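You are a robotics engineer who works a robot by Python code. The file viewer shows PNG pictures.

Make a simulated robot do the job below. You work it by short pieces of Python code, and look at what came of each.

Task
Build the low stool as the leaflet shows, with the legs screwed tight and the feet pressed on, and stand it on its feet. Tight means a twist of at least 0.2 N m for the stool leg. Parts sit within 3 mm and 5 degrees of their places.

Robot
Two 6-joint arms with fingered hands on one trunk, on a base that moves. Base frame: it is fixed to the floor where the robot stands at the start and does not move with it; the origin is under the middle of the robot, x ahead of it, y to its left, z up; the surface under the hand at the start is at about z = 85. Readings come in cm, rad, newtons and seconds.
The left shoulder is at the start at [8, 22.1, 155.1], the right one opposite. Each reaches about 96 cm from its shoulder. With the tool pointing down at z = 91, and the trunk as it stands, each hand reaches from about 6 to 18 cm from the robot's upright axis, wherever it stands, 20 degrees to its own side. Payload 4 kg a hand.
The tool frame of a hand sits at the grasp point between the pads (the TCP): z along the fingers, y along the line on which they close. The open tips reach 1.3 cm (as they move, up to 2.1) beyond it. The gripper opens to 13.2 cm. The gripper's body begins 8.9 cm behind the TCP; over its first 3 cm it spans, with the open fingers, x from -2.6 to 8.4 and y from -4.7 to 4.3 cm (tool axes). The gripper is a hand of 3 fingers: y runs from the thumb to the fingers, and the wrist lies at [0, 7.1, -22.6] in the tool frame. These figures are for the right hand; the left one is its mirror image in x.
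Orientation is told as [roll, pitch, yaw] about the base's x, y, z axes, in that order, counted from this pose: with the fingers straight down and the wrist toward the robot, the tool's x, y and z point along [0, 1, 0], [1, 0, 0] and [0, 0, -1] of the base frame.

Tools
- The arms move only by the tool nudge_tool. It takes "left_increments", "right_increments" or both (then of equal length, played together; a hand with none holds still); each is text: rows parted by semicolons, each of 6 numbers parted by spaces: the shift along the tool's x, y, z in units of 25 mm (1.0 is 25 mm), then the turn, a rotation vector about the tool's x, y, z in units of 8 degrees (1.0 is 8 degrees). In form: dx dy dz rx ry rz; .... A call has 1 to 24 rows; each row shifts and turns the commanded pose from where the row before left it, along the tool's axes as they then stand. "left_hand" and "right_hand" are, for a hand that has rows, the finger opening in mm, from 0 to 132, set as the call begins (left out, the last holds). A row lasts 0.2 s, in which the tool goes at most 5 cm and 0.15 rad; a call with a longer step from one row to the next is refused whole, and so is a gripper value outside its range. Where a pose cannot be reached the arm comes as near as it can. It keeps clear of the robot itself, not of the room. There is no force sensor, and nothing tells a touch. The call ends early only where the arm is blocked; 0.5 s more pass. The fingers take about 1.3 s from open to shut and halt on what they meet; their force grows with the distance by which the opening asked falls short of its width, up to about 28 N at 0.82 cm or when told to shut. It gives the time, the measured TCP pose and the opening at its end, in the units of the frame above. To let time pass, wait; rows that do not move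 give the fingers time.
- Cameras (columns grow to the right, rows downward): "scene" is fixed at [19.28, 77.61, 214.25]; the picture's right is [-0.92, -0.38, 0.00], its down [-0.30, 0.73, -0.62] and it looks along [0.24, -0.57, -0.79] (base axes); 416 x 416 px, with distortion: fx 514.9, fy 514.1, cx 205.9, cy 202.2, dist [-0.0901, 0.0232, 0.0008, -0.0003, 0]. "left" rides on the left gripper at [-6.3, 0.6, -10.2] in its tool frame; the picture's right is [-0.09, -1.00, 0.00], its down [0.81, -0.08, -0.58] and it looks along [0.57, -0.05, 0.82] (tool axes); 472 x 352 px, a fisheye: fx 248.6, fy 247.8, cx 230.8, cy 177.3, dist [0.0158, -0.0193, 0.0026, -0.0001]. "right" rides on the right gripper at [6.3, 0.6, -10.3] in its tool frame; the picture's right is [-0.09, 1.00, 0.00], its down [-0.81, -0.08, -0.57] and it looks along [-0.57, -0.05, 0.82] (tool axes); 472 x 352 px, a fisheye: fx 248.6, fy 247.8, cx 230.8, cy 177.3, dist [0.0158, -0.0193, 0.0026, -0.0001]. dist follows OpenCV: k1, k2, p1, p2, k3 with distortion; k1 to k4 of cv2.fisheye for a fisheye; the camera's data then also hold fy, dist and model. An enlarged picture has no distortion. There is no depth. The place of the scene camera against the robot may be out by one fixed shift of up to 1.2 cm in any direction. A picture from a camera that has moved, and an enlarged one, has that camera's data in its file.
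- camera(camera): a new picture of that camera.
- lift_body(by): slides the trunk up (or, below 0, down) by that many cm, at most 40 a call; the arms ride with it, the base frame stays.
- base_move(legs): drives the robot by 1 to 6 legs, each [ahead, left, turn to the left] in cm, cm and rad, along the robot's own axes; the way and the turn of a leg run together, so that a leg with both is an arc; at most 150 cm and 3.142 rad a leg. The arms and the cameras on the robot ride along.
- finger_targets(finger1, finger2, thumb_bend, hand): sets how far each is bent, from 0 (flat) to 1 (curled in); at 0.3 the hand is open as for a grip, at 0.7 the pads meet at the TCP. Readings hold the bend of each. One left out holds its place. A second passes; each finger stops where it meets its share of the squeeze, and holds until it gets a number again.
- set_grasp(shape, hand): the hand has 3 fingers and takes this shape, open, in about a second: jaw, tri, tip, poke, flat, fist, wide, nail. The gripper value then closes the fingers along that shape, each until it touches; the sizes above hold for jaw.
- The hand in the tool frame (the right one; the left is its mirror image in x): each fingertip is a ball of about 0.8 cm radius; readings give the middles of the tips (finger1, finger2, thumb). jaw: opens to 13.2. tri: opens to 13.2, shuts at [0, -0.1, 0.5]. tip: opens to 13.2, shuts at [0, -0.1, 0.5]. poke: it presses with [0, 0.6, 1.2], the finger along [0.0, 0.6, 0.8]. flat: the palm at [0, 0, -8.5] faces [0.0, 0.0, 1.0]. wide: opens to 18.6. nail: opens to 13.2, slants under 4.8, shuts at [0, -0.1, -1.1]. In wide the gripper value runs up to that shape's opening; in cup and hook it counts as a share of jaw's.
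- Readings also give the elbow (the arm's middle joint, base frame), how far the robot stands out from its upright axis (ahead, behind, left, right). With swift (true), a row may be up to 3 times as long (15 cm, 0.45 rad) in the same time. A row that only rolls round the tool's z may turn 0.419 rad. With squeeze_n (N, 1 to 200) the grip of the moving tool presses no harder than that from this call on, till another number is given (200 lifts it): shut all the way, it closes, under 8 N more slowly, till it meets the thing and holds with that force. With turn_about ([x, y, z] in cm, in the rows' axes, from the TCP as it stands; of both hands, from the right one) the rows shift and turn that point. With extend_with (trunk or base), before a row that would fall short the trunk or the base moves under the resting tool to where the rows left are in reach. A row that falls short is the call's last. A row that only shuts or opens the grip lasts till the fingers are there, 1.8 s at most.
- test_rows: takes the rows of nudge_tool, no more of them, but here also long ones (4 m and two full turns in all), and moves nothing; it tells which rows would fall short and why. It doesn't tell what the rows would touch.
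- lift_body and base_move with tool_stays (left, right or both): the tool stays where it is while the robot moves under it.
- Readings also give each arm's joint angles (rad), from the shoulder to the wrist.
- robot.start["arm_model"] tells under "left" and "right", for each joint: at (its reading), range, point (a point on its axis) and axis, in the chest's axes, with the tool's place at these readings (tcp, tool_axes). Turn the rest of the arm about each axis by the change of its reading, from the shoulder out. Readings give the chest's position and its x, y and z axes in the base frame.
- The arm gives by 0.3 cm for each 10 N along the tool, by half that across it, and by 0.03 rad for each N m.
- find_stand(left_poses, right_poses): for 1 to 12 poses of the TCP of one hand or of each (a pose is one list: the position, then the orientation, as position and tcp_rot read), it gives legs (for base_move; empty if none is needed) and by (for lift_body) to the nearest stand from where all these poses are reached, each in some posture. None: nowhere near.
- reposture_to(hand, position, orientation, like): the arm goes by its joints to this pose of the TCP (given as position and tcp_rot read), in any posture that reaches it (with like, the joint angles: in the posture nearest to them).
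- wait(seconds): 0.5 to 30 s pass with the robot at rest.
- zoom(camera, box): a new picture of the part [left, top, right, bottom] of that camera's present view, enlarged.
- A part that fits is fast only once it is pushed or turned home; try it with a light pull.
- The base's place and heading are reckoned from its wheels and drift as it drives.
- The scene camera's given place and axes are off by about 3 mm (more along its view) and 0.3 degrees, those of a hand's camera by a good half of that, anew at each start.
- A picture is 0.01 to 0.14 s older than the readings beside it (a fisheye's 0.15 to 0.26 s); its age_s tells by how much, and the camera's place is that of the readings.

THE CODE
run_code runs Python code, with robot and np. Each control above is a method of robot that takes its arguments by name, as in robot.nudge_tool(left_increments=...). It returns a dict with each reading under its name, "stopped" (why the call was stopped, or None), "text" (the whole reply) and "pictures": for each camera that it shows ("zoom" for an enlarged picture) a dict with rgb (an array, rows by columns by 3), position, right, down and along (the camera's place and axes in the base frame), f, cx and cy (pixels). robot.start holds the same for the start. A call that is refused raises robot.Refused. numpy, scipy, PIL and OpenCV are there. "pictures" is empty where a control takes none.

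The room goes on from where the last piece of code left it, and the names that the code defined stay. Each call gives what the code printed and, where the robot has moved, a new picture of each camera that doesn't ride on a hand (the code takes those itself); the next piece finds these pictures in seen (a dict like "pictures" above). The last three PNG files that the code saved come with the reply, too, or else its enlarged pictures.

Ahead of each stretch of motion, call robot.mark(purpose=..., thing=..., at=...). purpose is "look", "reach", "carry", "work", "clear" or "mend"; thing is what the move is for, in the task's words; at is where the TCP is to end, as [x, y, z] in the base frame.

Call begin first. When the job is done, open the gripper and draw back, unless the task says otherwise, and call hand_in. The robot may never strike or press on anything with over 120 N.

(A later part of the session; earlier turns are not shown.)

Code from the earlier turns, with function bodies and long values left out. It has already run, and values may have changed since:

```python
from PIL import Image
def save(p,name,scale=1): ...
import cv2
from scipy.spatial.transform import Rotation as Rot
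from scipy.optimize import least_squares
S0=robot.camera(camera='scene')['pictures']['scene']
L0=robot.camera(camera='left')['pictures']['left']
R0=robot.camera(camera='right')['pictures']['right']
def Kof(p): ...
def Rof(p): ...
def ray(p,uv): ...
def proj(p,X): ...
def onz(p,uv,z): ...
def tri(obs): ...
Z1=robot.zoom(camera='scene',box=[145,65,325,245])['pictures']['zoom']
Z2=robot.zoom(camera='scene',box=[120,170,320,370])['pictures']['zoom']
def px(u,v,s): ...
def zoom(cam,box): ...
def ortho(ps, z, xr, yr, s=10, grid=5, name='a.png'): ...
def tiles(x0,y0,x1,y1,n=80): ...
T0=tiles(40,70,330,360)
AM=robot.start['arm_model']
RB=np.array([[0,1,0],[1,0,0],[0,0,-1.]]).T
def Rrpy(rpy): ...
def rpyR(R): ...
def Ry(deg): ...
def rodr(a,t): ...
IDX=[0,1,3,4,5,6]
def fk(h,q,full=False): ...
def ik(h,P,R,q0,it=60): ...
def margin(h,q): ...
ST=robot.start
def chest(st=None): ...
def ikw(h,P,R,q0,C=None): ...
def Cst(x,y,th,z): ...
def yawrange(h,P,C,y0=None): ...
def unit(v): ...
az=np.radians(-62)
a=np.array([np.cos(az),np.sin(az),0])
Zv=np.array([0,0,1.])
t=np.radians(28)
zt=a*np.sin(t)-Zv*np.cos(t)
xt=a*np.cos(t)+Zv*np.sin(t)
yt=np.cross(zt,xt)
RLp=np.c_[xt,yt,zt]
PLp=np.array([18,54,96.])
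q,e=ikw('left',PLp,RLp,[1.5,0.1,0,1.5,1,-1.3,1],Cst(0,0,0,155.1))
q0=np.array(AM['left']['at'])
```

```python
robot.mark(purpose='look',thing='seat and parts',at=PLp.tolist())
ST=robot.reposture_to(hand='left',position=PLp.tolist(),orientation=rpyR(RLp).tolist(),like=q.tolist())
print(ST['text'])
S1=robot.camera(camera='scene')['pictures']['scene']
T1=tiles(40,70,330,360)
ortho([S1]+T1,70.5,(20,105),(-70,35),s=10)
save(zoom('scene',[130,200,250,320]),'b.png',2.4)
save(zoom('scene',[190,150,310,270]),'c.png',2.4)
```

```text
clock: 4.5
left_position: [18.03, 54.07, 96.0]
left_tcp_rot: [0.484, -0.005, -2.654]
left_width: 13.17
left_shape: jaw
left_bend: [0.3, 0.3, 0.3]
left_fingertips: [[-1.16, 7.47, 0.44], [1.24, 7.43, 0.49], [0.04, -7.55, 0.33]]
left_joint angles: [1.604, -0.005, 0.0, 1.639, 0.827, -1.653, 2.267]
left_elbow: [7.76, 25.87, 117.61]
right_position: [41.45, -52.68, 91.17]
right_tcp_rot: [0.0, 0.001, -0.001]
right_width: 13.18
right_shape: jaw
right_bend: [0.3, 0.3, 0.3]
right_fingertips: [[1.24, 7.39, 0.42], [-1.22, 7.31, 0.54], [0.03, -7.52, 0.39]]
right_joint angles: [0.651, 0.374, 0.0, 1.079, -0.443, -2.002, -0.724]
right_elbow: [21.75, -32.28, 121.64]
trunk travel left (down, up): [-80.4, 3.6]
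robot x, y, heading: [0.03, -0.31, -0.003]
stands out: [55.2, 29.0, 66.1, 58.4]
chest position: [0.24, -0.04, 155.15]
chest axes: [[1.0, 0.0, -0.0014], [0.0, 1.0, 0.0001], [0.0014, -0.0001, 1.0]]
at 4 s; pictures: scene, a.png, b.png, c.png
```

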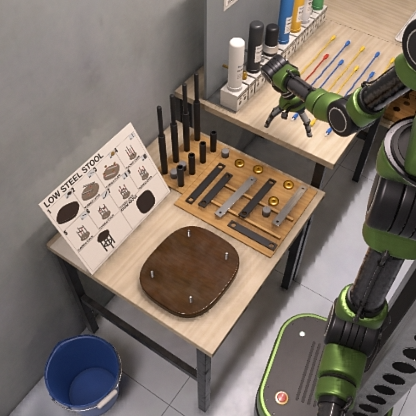

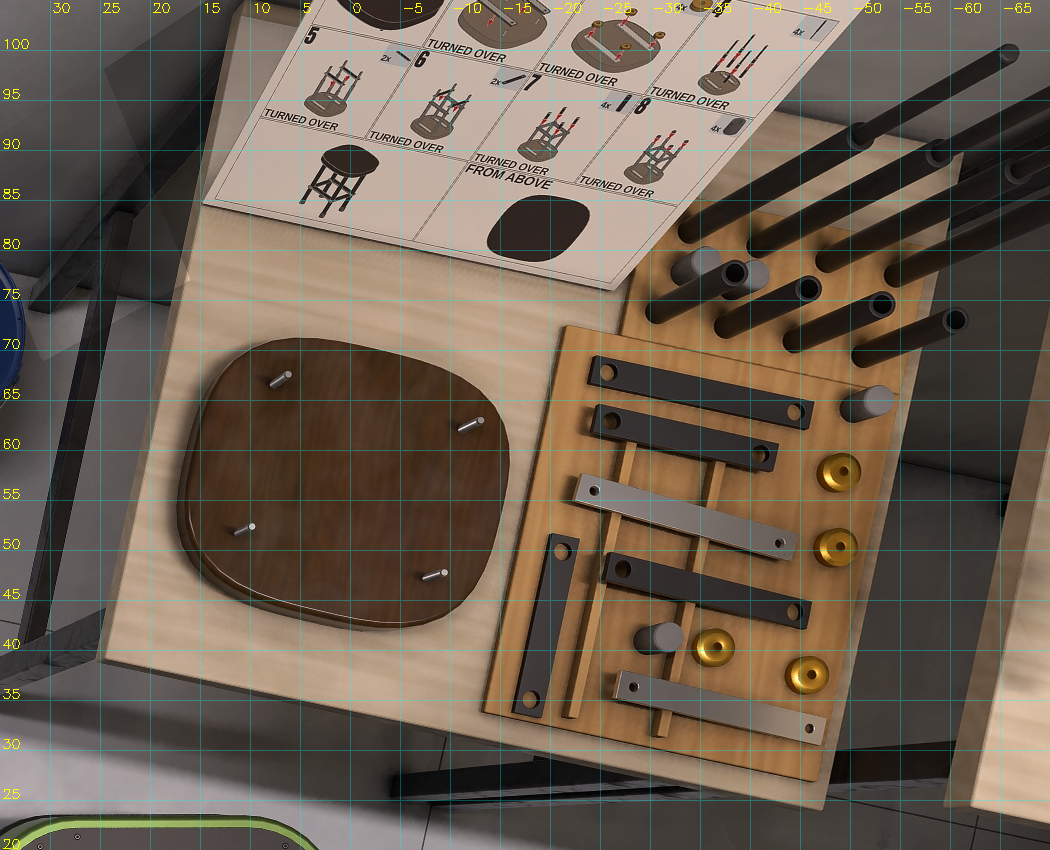

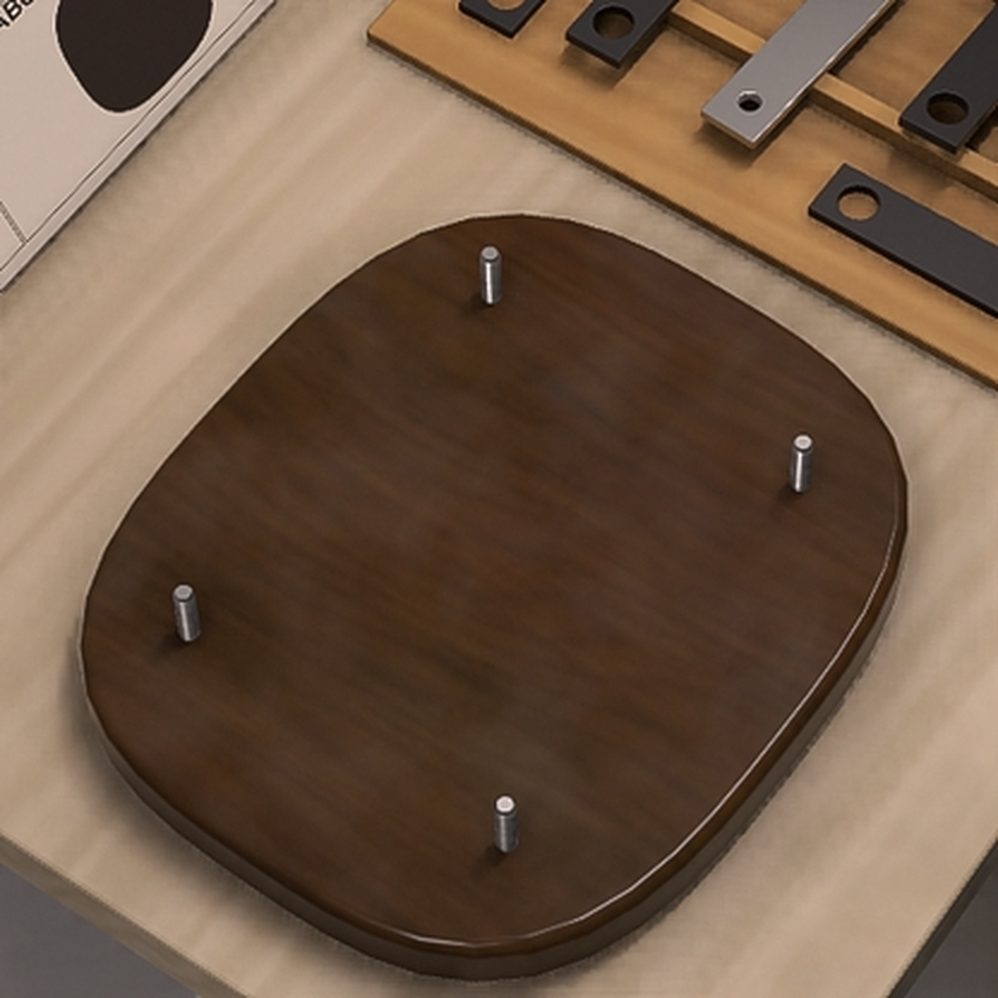

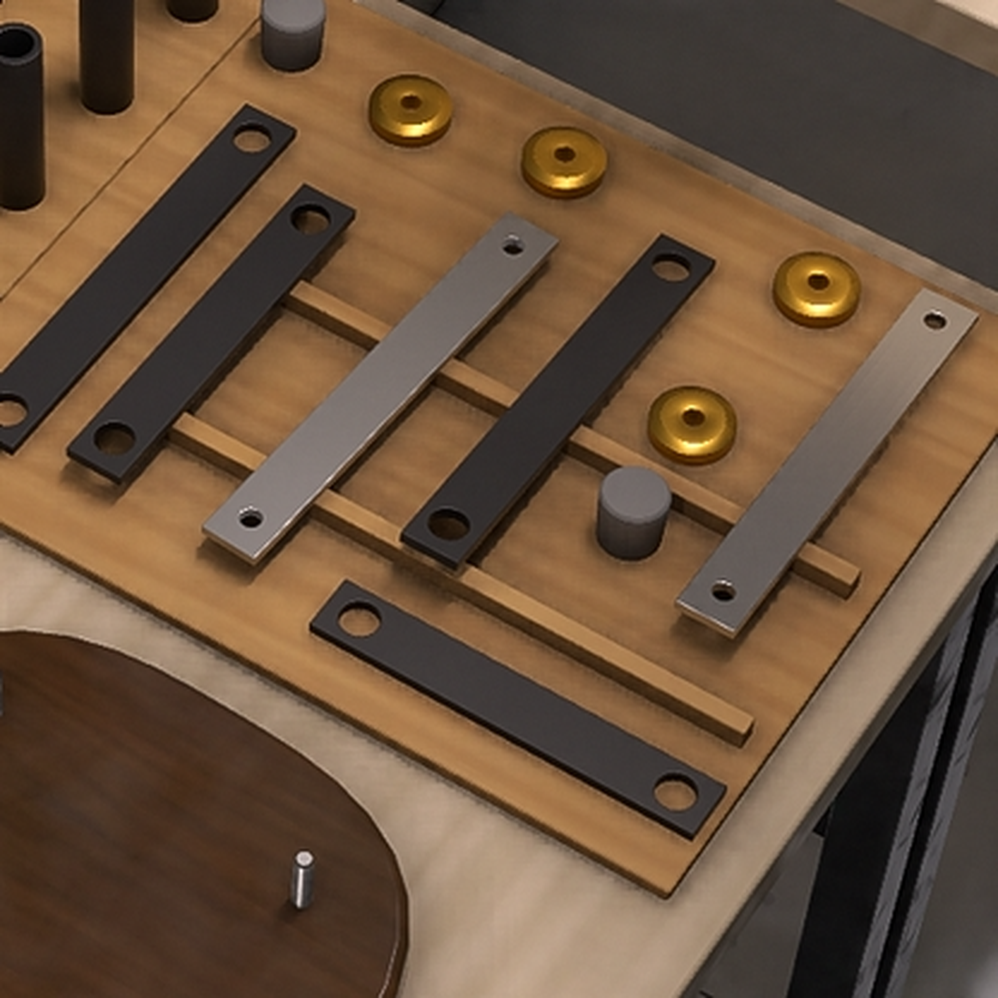

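```python
save(zoom('scene',[66,190,136,260]),'a.png',2.4)
L1=robot.camera(camera='left')['pictures']['left'];save(L1,'b.png',2)
print({k:v for k,v in L1.items() if k!='rgb'})
uv=proj(L1,[[56,1,73],[50,-35,71]]);print(uv)
z=zoom('left',[uv[0,0]-75,uv[0,1]-75,uv[0,0]+75,uv[0,1]+60]);save(z,'c.png',2);print({k:v for k,v in z.items() if k!='rgb'},z['rgb'].shape)
```

```text
{'position': array([ 12.56,  62.88, 102.06]), 'right': array([ 0.841,  0.539, -0.048]), 'down': array([ 0.282, -0.361,  0.889]), 'along': array([ 0.462, -0.761, -0.456]), 'f': 248.6, 'cx': 230.8, 'cy': 177.3, 'fy': 247.8, 'dist': array([ 0.016, -0.019,  0.003, -0.   ]), 'model': 'fisheye', 'age_s': 0.247}
[[244.877 204.331]
 [185.305 219.389]]
{'position': array([ 12.56,  62.88, 102.06]), 'right': array([ 0.841,  0.539, -0.048]), 'down': array([ 0.282, -0.361,  0.889]), 'along': array([ 0.462, -0.761, -0.456]), 'f': 725.4, 'cx': 188.2, 'cy': 172.4, 'age_s': 0.247} (472, 472, 3)
at 4 s; pictures: a.png, b.png, c.png
```

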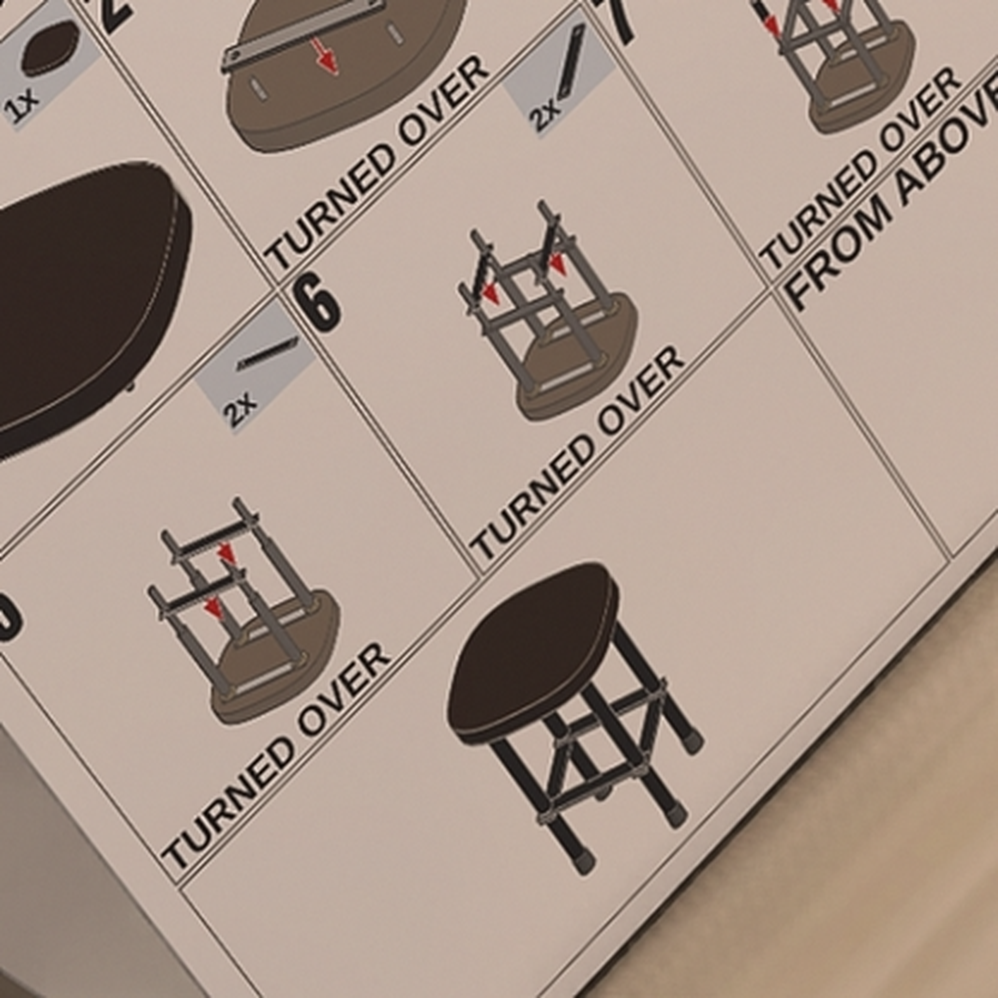

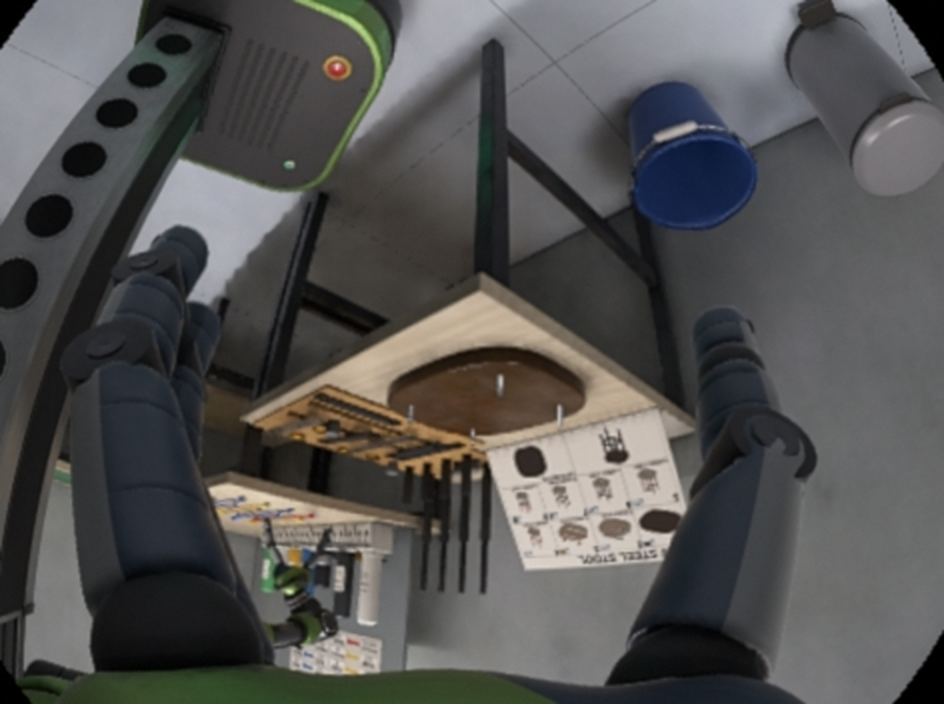

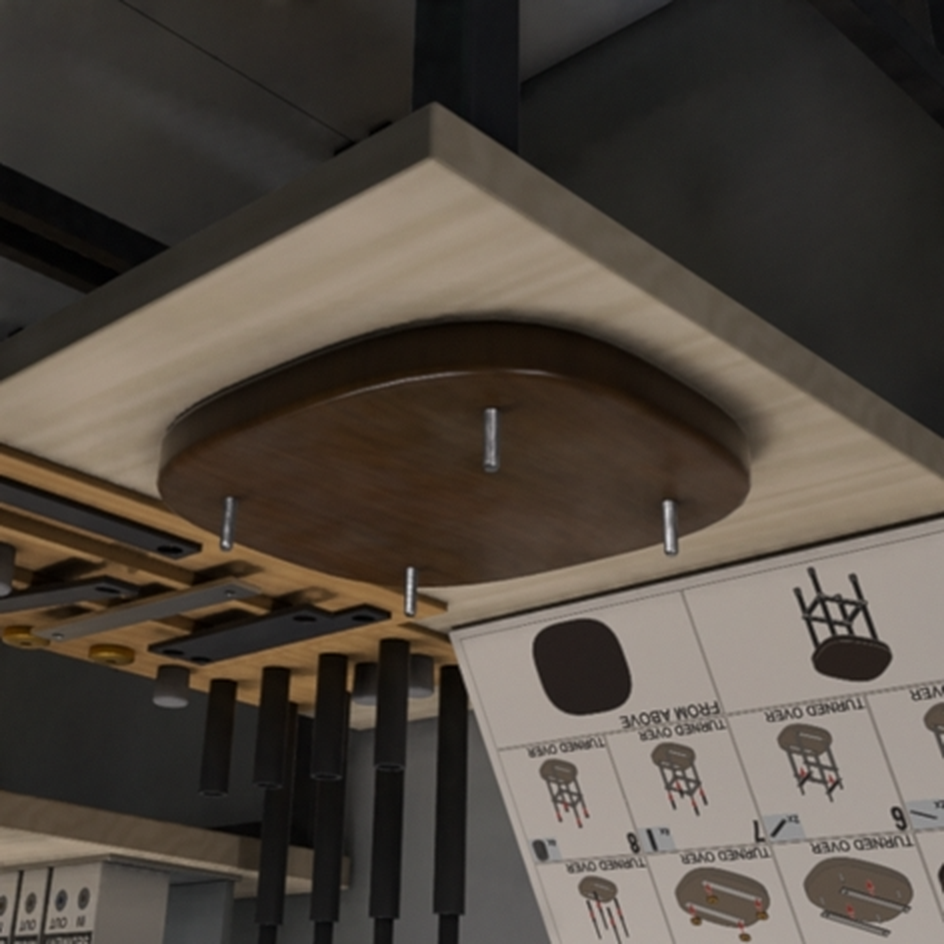

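```python
ZL=z;ZS=zoom('scene',[130,200,250,320]);ZB=zoom('scene',[150,110,230,190])
for n,a,b,c,d in [('FL',(505,803),(491,467),(506,846),(492,409)),('BL',(183,592),(671,551),(188,636),(669,501)),('BR',(490,254),(410,612),(490,299),(412,568)),('FR',(803,442),(225,546),(799,486),(229,498))]:
    print(n,tri([(ZS,px(*a,2.4)),(ZL,px(*b,2))]),tri([(ZS,px(*c,2.4)),(ZL,px(*d,2))]))
for n,a,b in [('s1',(374,712),(389,766)),('s2',(519,563),(326,774)),('s3',(658,418),(268,783)),('s4',(790,280),(213,792))]:
    print(n,tri([(ZB,px(*a,2.4)),(ZL,px(*b,2))]))
print('corner',tri([(Z2,px(457,917,2.4)),(ZL,px(432,156,2))]))
z1=zoom('left',[190,215,280,305]);save(z1,'a.png',2)
z2=zoom('left',[90,215,230,350]);save(z2,'b.png',2)
z3=zoom('scene',[160,0,360,200]);save(z3,'c.png',2.4)
```

```text
FL (array([50.873, 11.764, 75.509]), [0.54, 0.54]) (array([50.795, 11.947, 72.568]), [0.58, 0.58])
BL (array([65.638,  8.168, 75.34 ]), [0.55, 0.55]) (array([65.52 ,  8.394, 72.545]), [0.61, 0.61])
BR (array([ 61.029, -10.228,  75.509]), [0.58, 0.58]) (array([60.955, -9.991, 72.731]), [0.63, 0.63])
FR (array([46.295, -6.644, 75.581]), [0.6, 0.6]) (array([46.202, -6.399, 72.833]), [0.67, 0.67])
s1 (array([ 73.339, -31.045,  80.216]), [0.63, 0.63])
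s2 (array([ 71.894, -37.96 ,  80.096]), [0.61, 0.61])
s3 (array([ 70.437, -44.822,  80.113]), [0.59, 0.59])
s4 (array([ 68.908, -51.576,  80.205]), [0.65, 0.65])
corner (array([39.031, 23.814, 69.329]), [0.62, 0.62])
at 4 s; pictures: a.png, b.png, c.png
```

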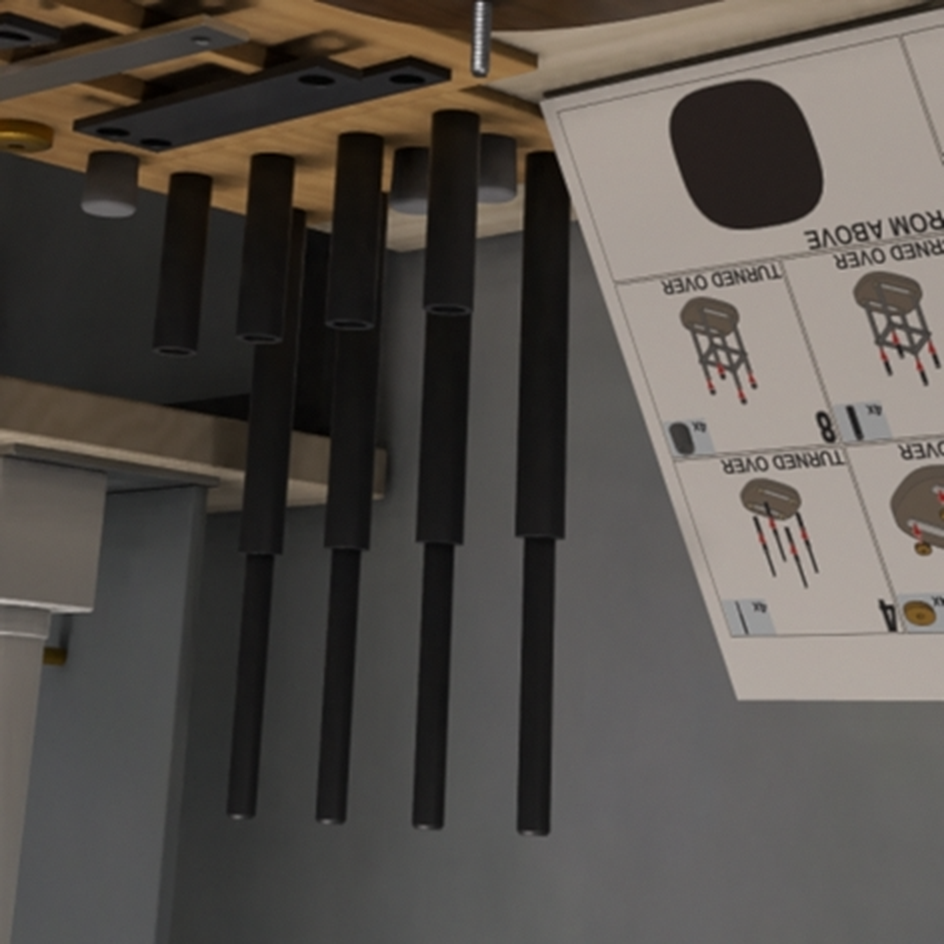

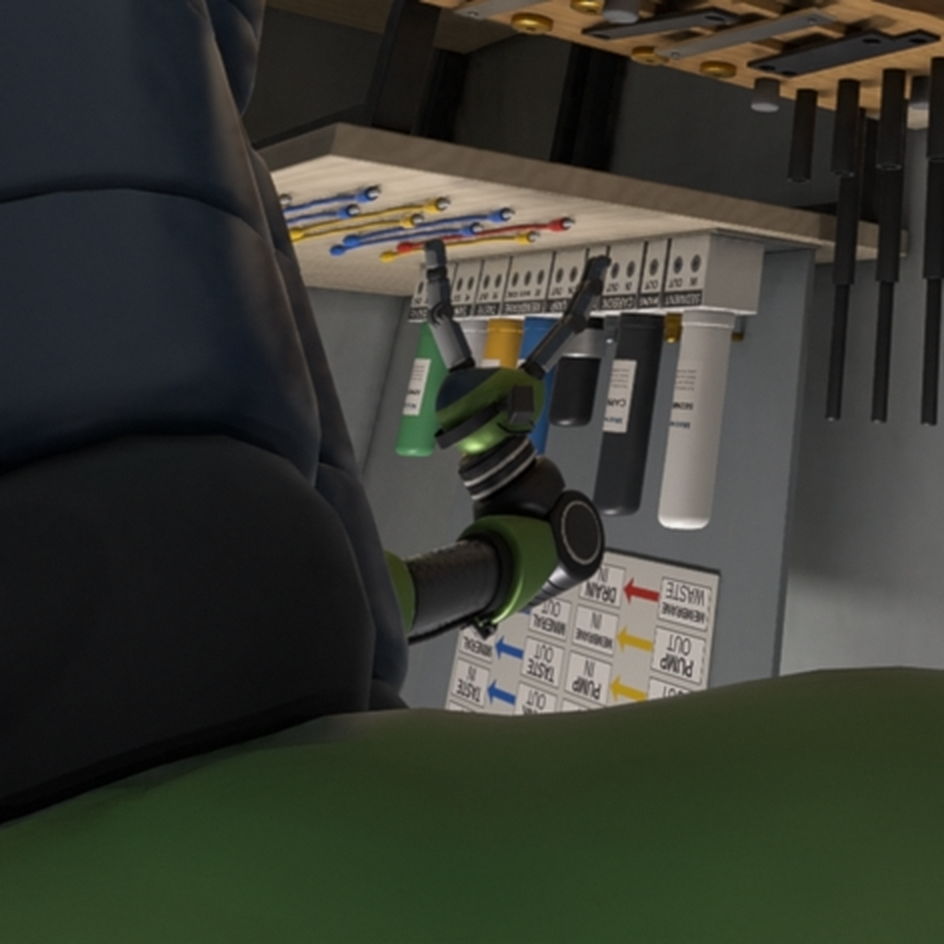

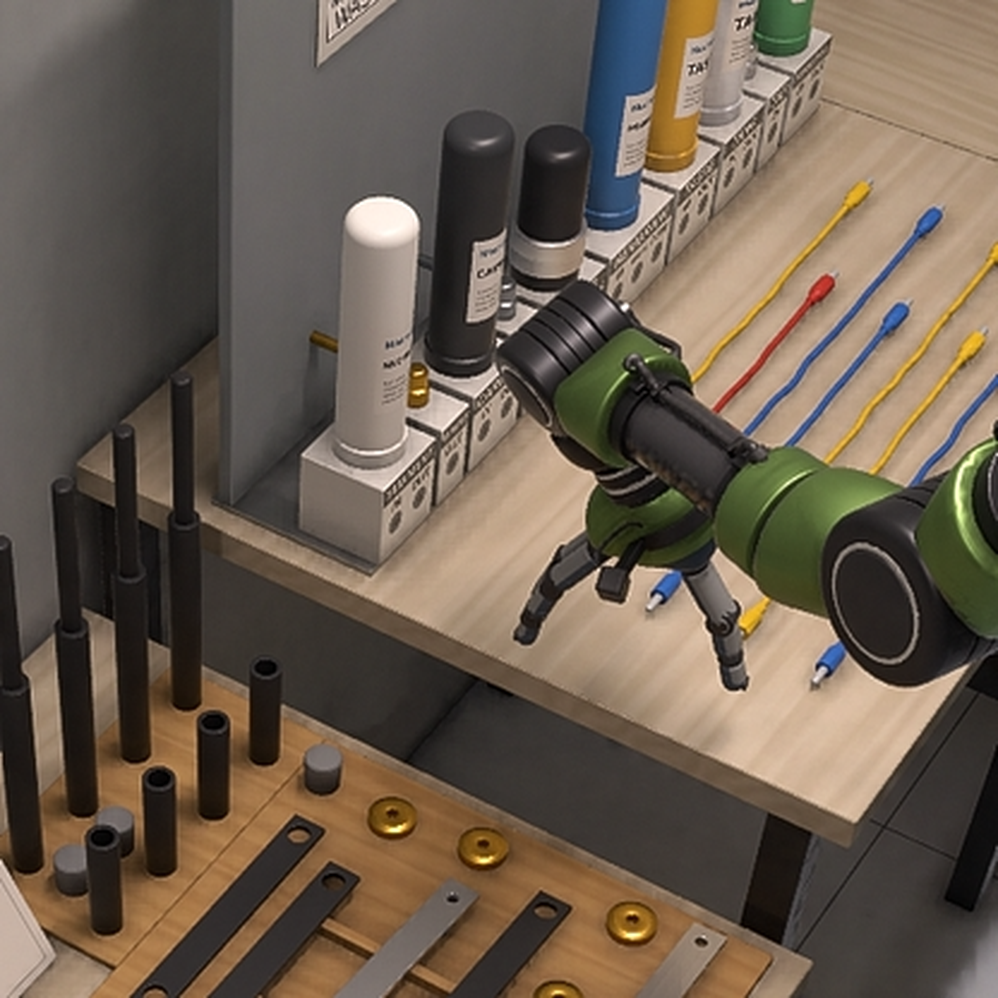

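```python
def shifted(p,d,w=(0,0,0)):
    q=dict(p);q['position']=np.array(p['position'])+d;R=Rot.from_rotvec(w).as_matrix()@Rof(p)
    q['right'],q['down'],q['along']=R.T;return q
pairs=[]
for n,a,b in [('w1',(434,454),(702,79)),('w2',(519,483),(586,70)),('w3',(659,552),(361,42)),('hole',(725,572),(276,61)),('foot',(370,402),(798,121)),('sleeve',(315,314),(921,173))]:
    pairs.append((n,[(Z1,px(*a,2)),(R0,px(*b,2))]))
pairs[-1][1].append((ZL,px(213,792,2)))
pairs.append(('corner',[(Z2,px(457,917,2.4)),(L0,px(749,217,2)),(ZL,px(432,156,2))]))
for n,a,b in [('FL',(505,803),(491,467)),('BL',(183,592),(671,551)),('BR',(490,254),(410,612)),('FR',(803,442),(225,546))]:
    pairs.append((n,[(ZS,px(*a,2.4)),(ZL,px(*b,2))]))
pairs[-4][1].append((L0,px(672,16,2)))
for n,a,b in [('s1',(374,712),(448,310)),('s2',(519,563),(350,323)),('s3',(658,418),(259,338))]:
    pairs.append((n,[(ZB,px(*a,2.4)),(z1,px(*b,2))]))
for n,a,b in [('l1',(65,198),(534,833)),('l2',(125,144),(428,827)),('l3',(183,93),(331,822)),('l4',(238,44),(241,817)),('l1sh',(78,329),(540,538)),('l4sh',(240,175),(261,552))]:
    pairs.append((n,[(Z1,px(*a,2)),(z1,px(*b,2))]))
for n,a,b in [('tallFL',(855,822),(331,154)),('tallBL',(77,465),(906,252)),('filtertop',(381,215),(685,525))]:
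    pairs.append((n,[(z3,px(*a,2.4)),(z2,px(*b,2))]))
isS=lambda p: abs(p['position'][2]-214.25)<0.01
def resid(x,show=False):
    r=[]
    for n,obs in pairs:
        o=[(shifted(p,x[:3],x[3:6]) if isS(p) else p,uv) for p,uv in obs]
        X,_=tri(o)
        rr=np.concatenate([np.cross(X-p['position'],ray(p,uv)) for p,uv in o])
        if n[:4] not in('tall','filt'): r+=list(rr/0.1)
        if show:print(n,X,np.linalg.norm(rr).round(2))
    return np.r_[r,x[:3]/0.8,x[3:6]/0.004]
sol=least_squares(resid,np.zeros(6));print(sol.x);resid(sol.x,True);SC=sol.x
sS=lambda p: shifted(p,SC[:3],SC[3:6])
print('panel foot',onz(sS(z3),px(225,503,2.4),85.5),'box',onz(sS(z3),px(375,570,2.4),85.5))
print('table corners',onz(sS(z3),px(812,957,2.4),70))
L1p=L1
for n,uv in [('FLleg foot',(493,42)),('FRleg foot',(322,197))]: print(n,onz(L1,px(*uv,2),0))
print('scene legs',onz(sS(S1),[(203,411),(289,288)],0))
print('base', tri([(sS(S1),(301.5,333.5)),(L1,px(289,165,2))]),tri([(sS(S1),(281.5,397)),(L1,px(337,68,2))]))
ortho([sS(S1)],25,(-35,60),(-50,45),s=9,name='a.png')
ortho([L1],25,(-35,60),(-50,45),s=9,name='b.png');
```

```text
[ 0.123 -0.77  -0.579  0.001  0.005 -0.004]
w1 [ 56.341 -48.353  71.442] 0.01
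w2 [ 48.927 -48.099  71.326] 0.0
w3 [ 36.286 -45.3    71.486] 0.09
hole [ 30.963 -45.401  71.356] 0.03
foot [ 62.719 -50.227  73.208] 0.02
sleeve [ 67.952 -51.082  80.347] 0.22
corner [38.582 23.64  69.378] 0.23
FL [50.351 11.803 75.602] 0.38
BL [64.737  8.323 75.674] 0.0
BR [ 60.216 -10.017  75.767] 0.01
FR [45.67  -6.59  75.751] 0.08
s1 [ 72.33  -30.532  80.559] 0.03
s2 [ 70.878 -37.374  80.47 ] 0.0
s3 [ 69.385 -44.143  80.548] 0.0
l1 [ 80.307 -33.691 102.737] 0.01
l2 [ 78.806 -40.487 102.754] 0.01
l3 [ 77.248 -47.171 102.796] 0.04
l4 [ 75.726 -53.879 102.817] 0.04
l1sh [ 80.268 -33.767  89.913] 0.03
l4sh [ 75.861 -54.21   89.843] 0.07
tallFL [ 22.949 -48.266  84.877] 0.06
tallBL [ 88.425 -62.156  84.785] 0.01
filtertop [ 65.02  -63.273 112.928] 0.01
panel foot [ 75.682 -61.672  85.5  ] box [ 62.393 -58.973  85.5  ]
table corners [ 23.179 -48.239  70.   ]
FLleg foot [41.668 20.665  0.   ]
FRleg foot [ 28.242 -46.953   0.   ]
scene legs [[ 42.089  21.711   0.   ]
 [ 26.272 -45.53    0.   ]]
base (array([ 14.855, -13.18 ,  26.226]), [0.25, 0.25]) (array([14.824, 13.028, 25.591]), [0.12, 0.12])
at 4 s; pictures: a.png, b.png
```

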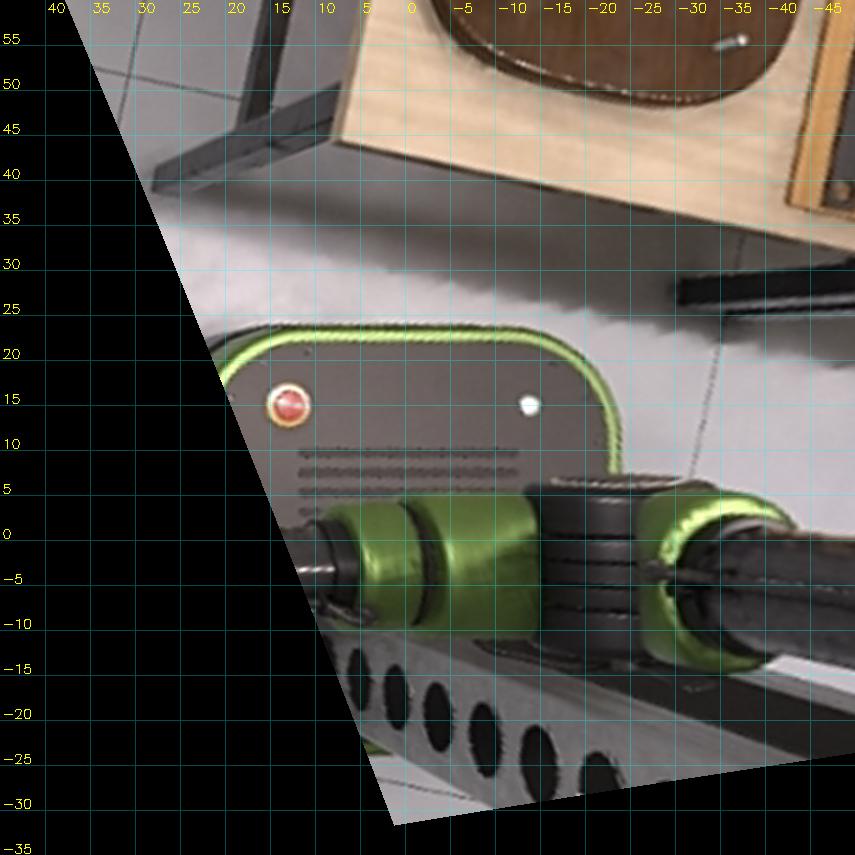

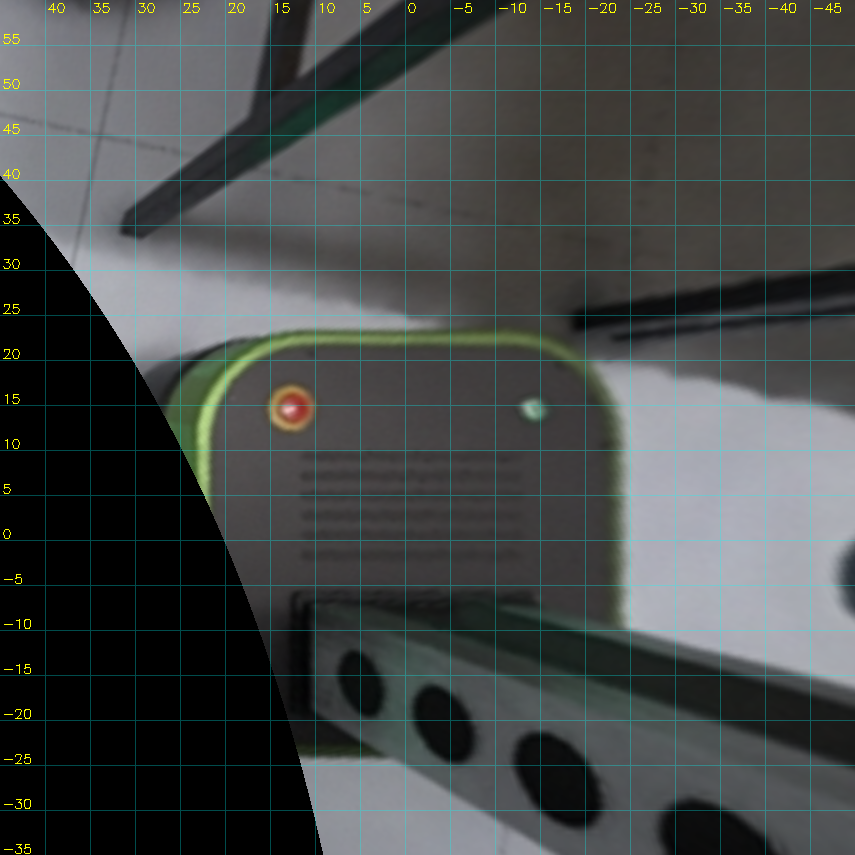

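```python
TH=np.radians(-12);RT=Rot.from_euler('z',TH).as_matrix()
def W(u,v,z=0): return RT@np.array([u,v,z],float)
def Tt(P): return np.array(P)@RT
def yawsets(h,P,C,step=6):
    ok=[];q=np.array(AM[h]['at'])
    for y in np.arange(-240,241,step):
        good=False
        hd=np.arctan2(*( (C[1].T@(np.array(P)-C[0]))[:2]-[7.5,-22 if h=='right' else 22])[::-1])
        rel=np.radians(y)-np.arctan2(C[1][1,0],C[1][0,0])-hd
        if abs(rel)>3.4: continue
        sg=-1 if h=='right' else 1
        for q0 in (q,[sg*hd,0.4,0,1.0,0,-1.4,np.clip(rel,-2.9,2.9)]):
            qq,e=ikw(h,P,Ry(y),q0,C)
            if e<1e-3 and margin(h,qq)>0.02 and abs(qq[6]-rel)<1.6: good=True;q=qq;break
        if good: ok.append(y)
    segs=[]
    for y in ok:
        if segs and y-segs[-1][1]==step: segs[-1][1]=int(y)
        else: segs.append([int(y),int(y)])
    return segs
for zc in (158.3,152):
  for d in (30,36,42,47,50,52,54,56,58,60,63):
    print(zc,d,yawsets('right',(7.5+d,-22,100),Cst(0,0,0,zc)))
for n,P in [('FLleg',(41.7,20.7,0)),('FRleg',(27,-45.5,0)),('corner',(38.6,23.6,0)),('cornerR',(23.2,-48.2,0))]: print(n,Tt(P))
ortho([sS(p) for p in [S1]+T1],70.7,(20,90),(-60,25),s=12);
```

```text
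158.3 30 [[-192, -186], [186, 192]]
158.3 36 [[-192, -192], [192, 192]]
158.3 42 [[-192, -192], [192, 192]]
158.3 47 [[-192, -192], [192, 192]]
158.3 50 [[-192, -192], [192, 192]]
158.3 52 [[-192, -192], [192, 192]]
158.3 54 [[-192, -192], [-42, -42], [42, 42], [192, 192]]
158.3 56 [[-192, -192], [-42, -24], [24, 42], [192, 192]]
158.3 58 [[-192, -192], [192, 192]]
158.3 60 [[-192, -192], [192, 192]]
158.3 63 [[-192, -192], [192, 192]]
152 30 [[-192, -192], [192, 192]]
152 36 [[-192, -192], [192, 192]]
152 42 [[-192, -192], [192, 192]]
152 47 [[-192, -192], [192, 192]]
152 50 [[-192, -192], [192, 192]]
152 52 [[-192, -192], [192, 192]]
152 54 [[-192, -192], [192, 192]]
152 56 [[-192, -192], [192, 192]]
152 58 [[-192, -192], [192, 192]]
152 60 [[-192, -192], [-42, -36], [36, 42], [192, 192]]
152 63 [[-192, -192], [192, 192]]
FLleg [36.485 28.918  0.   ]
FRleg [ 35.87  -38.892   0.   ]
corner [32.85 31.11  0.  ]
cornerR [ 32.714 -42.323   0.   ]
at 4 s; pictures: a.png
```

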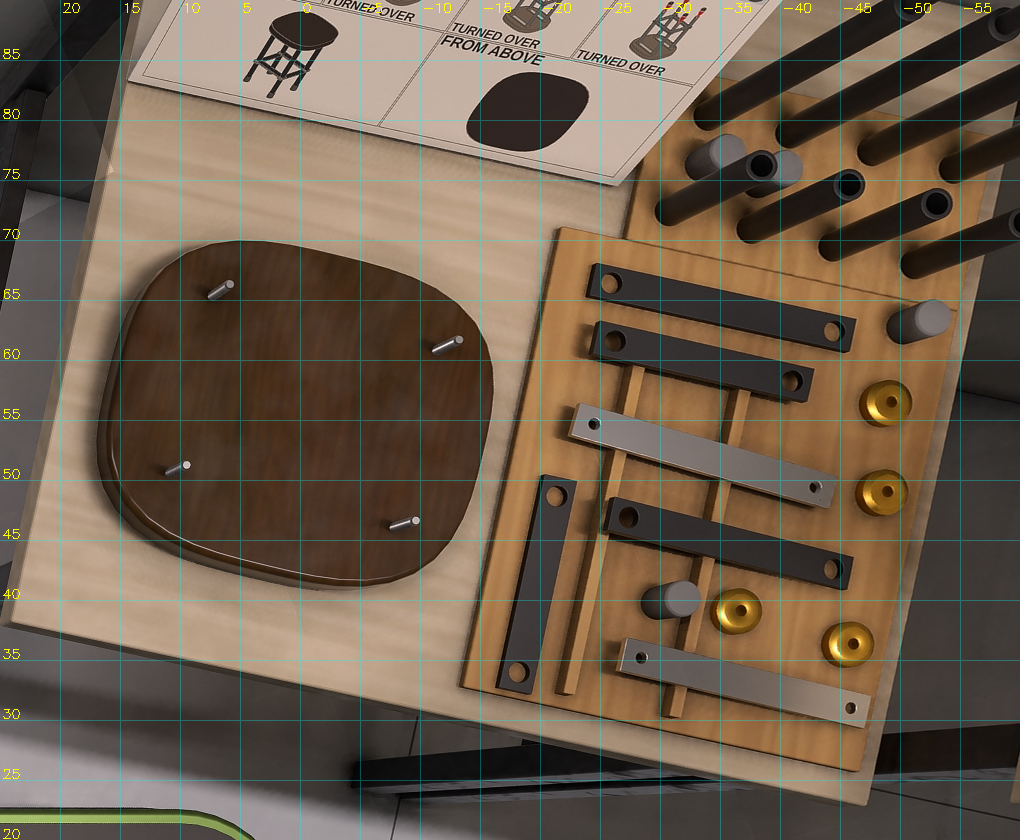

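```python
def seed(h,P,R,C):
    Wr=C[1].T@(np.array(P)+R@[0,7.1,-22.6]-C[0]);sg=-1 if h=='right' else 1
    hd=np.arctan2(Wr[1]-22*sg,Wr[0]-7.5);y=C[1].T@R[:,1]
    rel=(np.arctan2(y[1],y[0])-hd+np.pi)%(2*np.pi)-np.pi
    d=np.hypot(Wr[1]-22*sg,Wr[0]-7.5);D=min(np.hypot(d,Wr[2]),71.5);hb=np.arccos(D/72.1)
    return np.array([sg*hd,np.pi/2-np.arctan2(-Wr[2],d)-hb-0.1,0,2*hb+0.2,sg*0.7*np.sin(rel),-1.2-0.6*np.cos(rel),sg*np.clip(rel,-2.9,2.9)])
def solve(h,P,R,C=None):
    C=C or chest()
    q,e=ikw(h,P,R,seed(h,P,R,C),C);return q,(margin(h,q) if e<1e-3 else -e)
def yawsets(h,P,C,step=6,off=0):
    ok=[y for y in np.arange(-180,180,step) if solve(h,P,Ry(y+off),C)[1]>0.02]
    segs=[]
    for y in ok:
        if segs and y-segs[-1][1]==step: segs[-1][1]=int(y)
        else: segs.append([int(y),int(y)])
    return segs
for zc in (158.3,152):
  for d in (30,36,42,47,50,52,54,56,58,60,63):
    print(zc,d,yawsets('right',(7.5+d,-22,100),Cst(0,0,0,zc)))
```

```text
158.3 30 [[-174, -78], [78, 174]]
158.3 36 [[-168, -78], [78, 168]]
158.3 42 [[-168, -72], [72, 168]]
158.3 47 [[-168, -66], [66, 168]]
158.3 50 [[-168, -60], [60, 168]]
158.3 52 [[-168, -54], [54, 168]]
158.3 54 [[-168, -42], [42, 168]]
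158.3 56 [[-168, -24], [24, 168]]
158.3 58 [[-168, -54], [54, 168]]
158.3 60 [[-168, -72], [72, 168]]
158.3 63 [[-168, -102], [96, 168]]
152 30 [[-168, -90], [90, 168]]
152 36 [[-168, -90], [90, 168]]
152 42 [[-168, -84], [84, 168]]
152 47 [[-168, -84], [84, 168]]
152 50 [[-168, -78], [78, 168]]
152 52 [[-168, -72], [72, 168]]
152 54 [[-168, -72], [72, 168]]
152 56 [[-168, -66], [66, 168]]
152 58 [[-168, -60], [60, 168]]
152 60 [[-168, -36], [36, 168]]
152 63 [[-168, -72], [72, 168]]
at 4 s; pictures: none, as the robot has not moved
```

```python
def plane_view(p,O,A,B,ar,br,s=20,grid=2,name='a.png',ret=False):
    # right = A, up = B
    Wd=int((ar[1]-ar[0])*s);H=int((br[1]-br[0])*s);ii,jj=np.mgrid[0:H,0:Wd]
    X=(np.array(O)+(ar[0]+jj[...,None]/s)*np.array(A)+(br[1]-ii[...,None]/s)*np.array(B)).reshape(-1,3)
    out=np.zeros((H,Wd,3),np.uint8)
    for pp in (p if isinstance(p,list) else [p]):
        uv=proj(pp,X).reshape(H,Wd,2).astype(np.float32);h,w=pp['rgb'].shape[:2]
        m=(uv[...,0]>=0)&(uv[...,0]<=w-1)&(uv[...,1]>=0)&(uv[...,1]<=h-1)
        out[m]=cv2.remap(pp['rgb'],uv[...,0],uv[...,1],cv2.INTER_CUBIC)[m]
    if grid:
        ov=out.copy()
        for a in np.arange(np.ceil(ar[0]/grid)*grid,ar[1],grid):
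            j=int(round((a-ar[0])*s));cv2.line(ov,(j,0),(j,H),(0,255,255),1)
            for o in(ov,out):cv2.putText(o,'%g'%a,(j+2,12),0,0.4,(255,255,0),1)
        for b in np.arange(np.ceil(br[0]/grid)*grid,br[1],grid):
            i=int(round((br[1]-b)*s));cv2.line(ov,(0,i),(Wd,i),(0,255,255),1)
            for o in(ov,out):cv2.putText(o,'%g'%b,(2,i-2),0,0.4,(255,255,0),1)
        out=cv2.addWeighted(out,0.75,ov,0.25,0)
    if name:Image.fromarray(out).save(name)
    if ret:return out
def zoomat(cam,p,X,n=None):
    n=n or (70 if cam=='scene' else 79)
    uv=proj(p,X);Wd,H=(416,416) if cam=='scene' else (472,352)
    u=int(np.clip(round(uv[0]-n/2),0,Wd-n));v=int(np.clip(round(uv[1]-n/2),0,H-n))
    return zoom(cam,[u,v,u+n,v+n])
Pr=np.array(ST['right_position'])
zz=zoomat('left',L1,Pr+[0,0,14],90)
plane_view(zz,Pr,[1,0,0],[0,0,1],(-16,18),(-3,32),s=26)
zs=sS(zoomat('scene',sS(S1),Pr+[0,0,12],110))
a=unit(np.cross(Pr+[0,0,15]-zs['position'],[0,0,1]))
save(zs,'b.png',2.2)
```

```text
at 4 s; pictures: a.png, b.png
```

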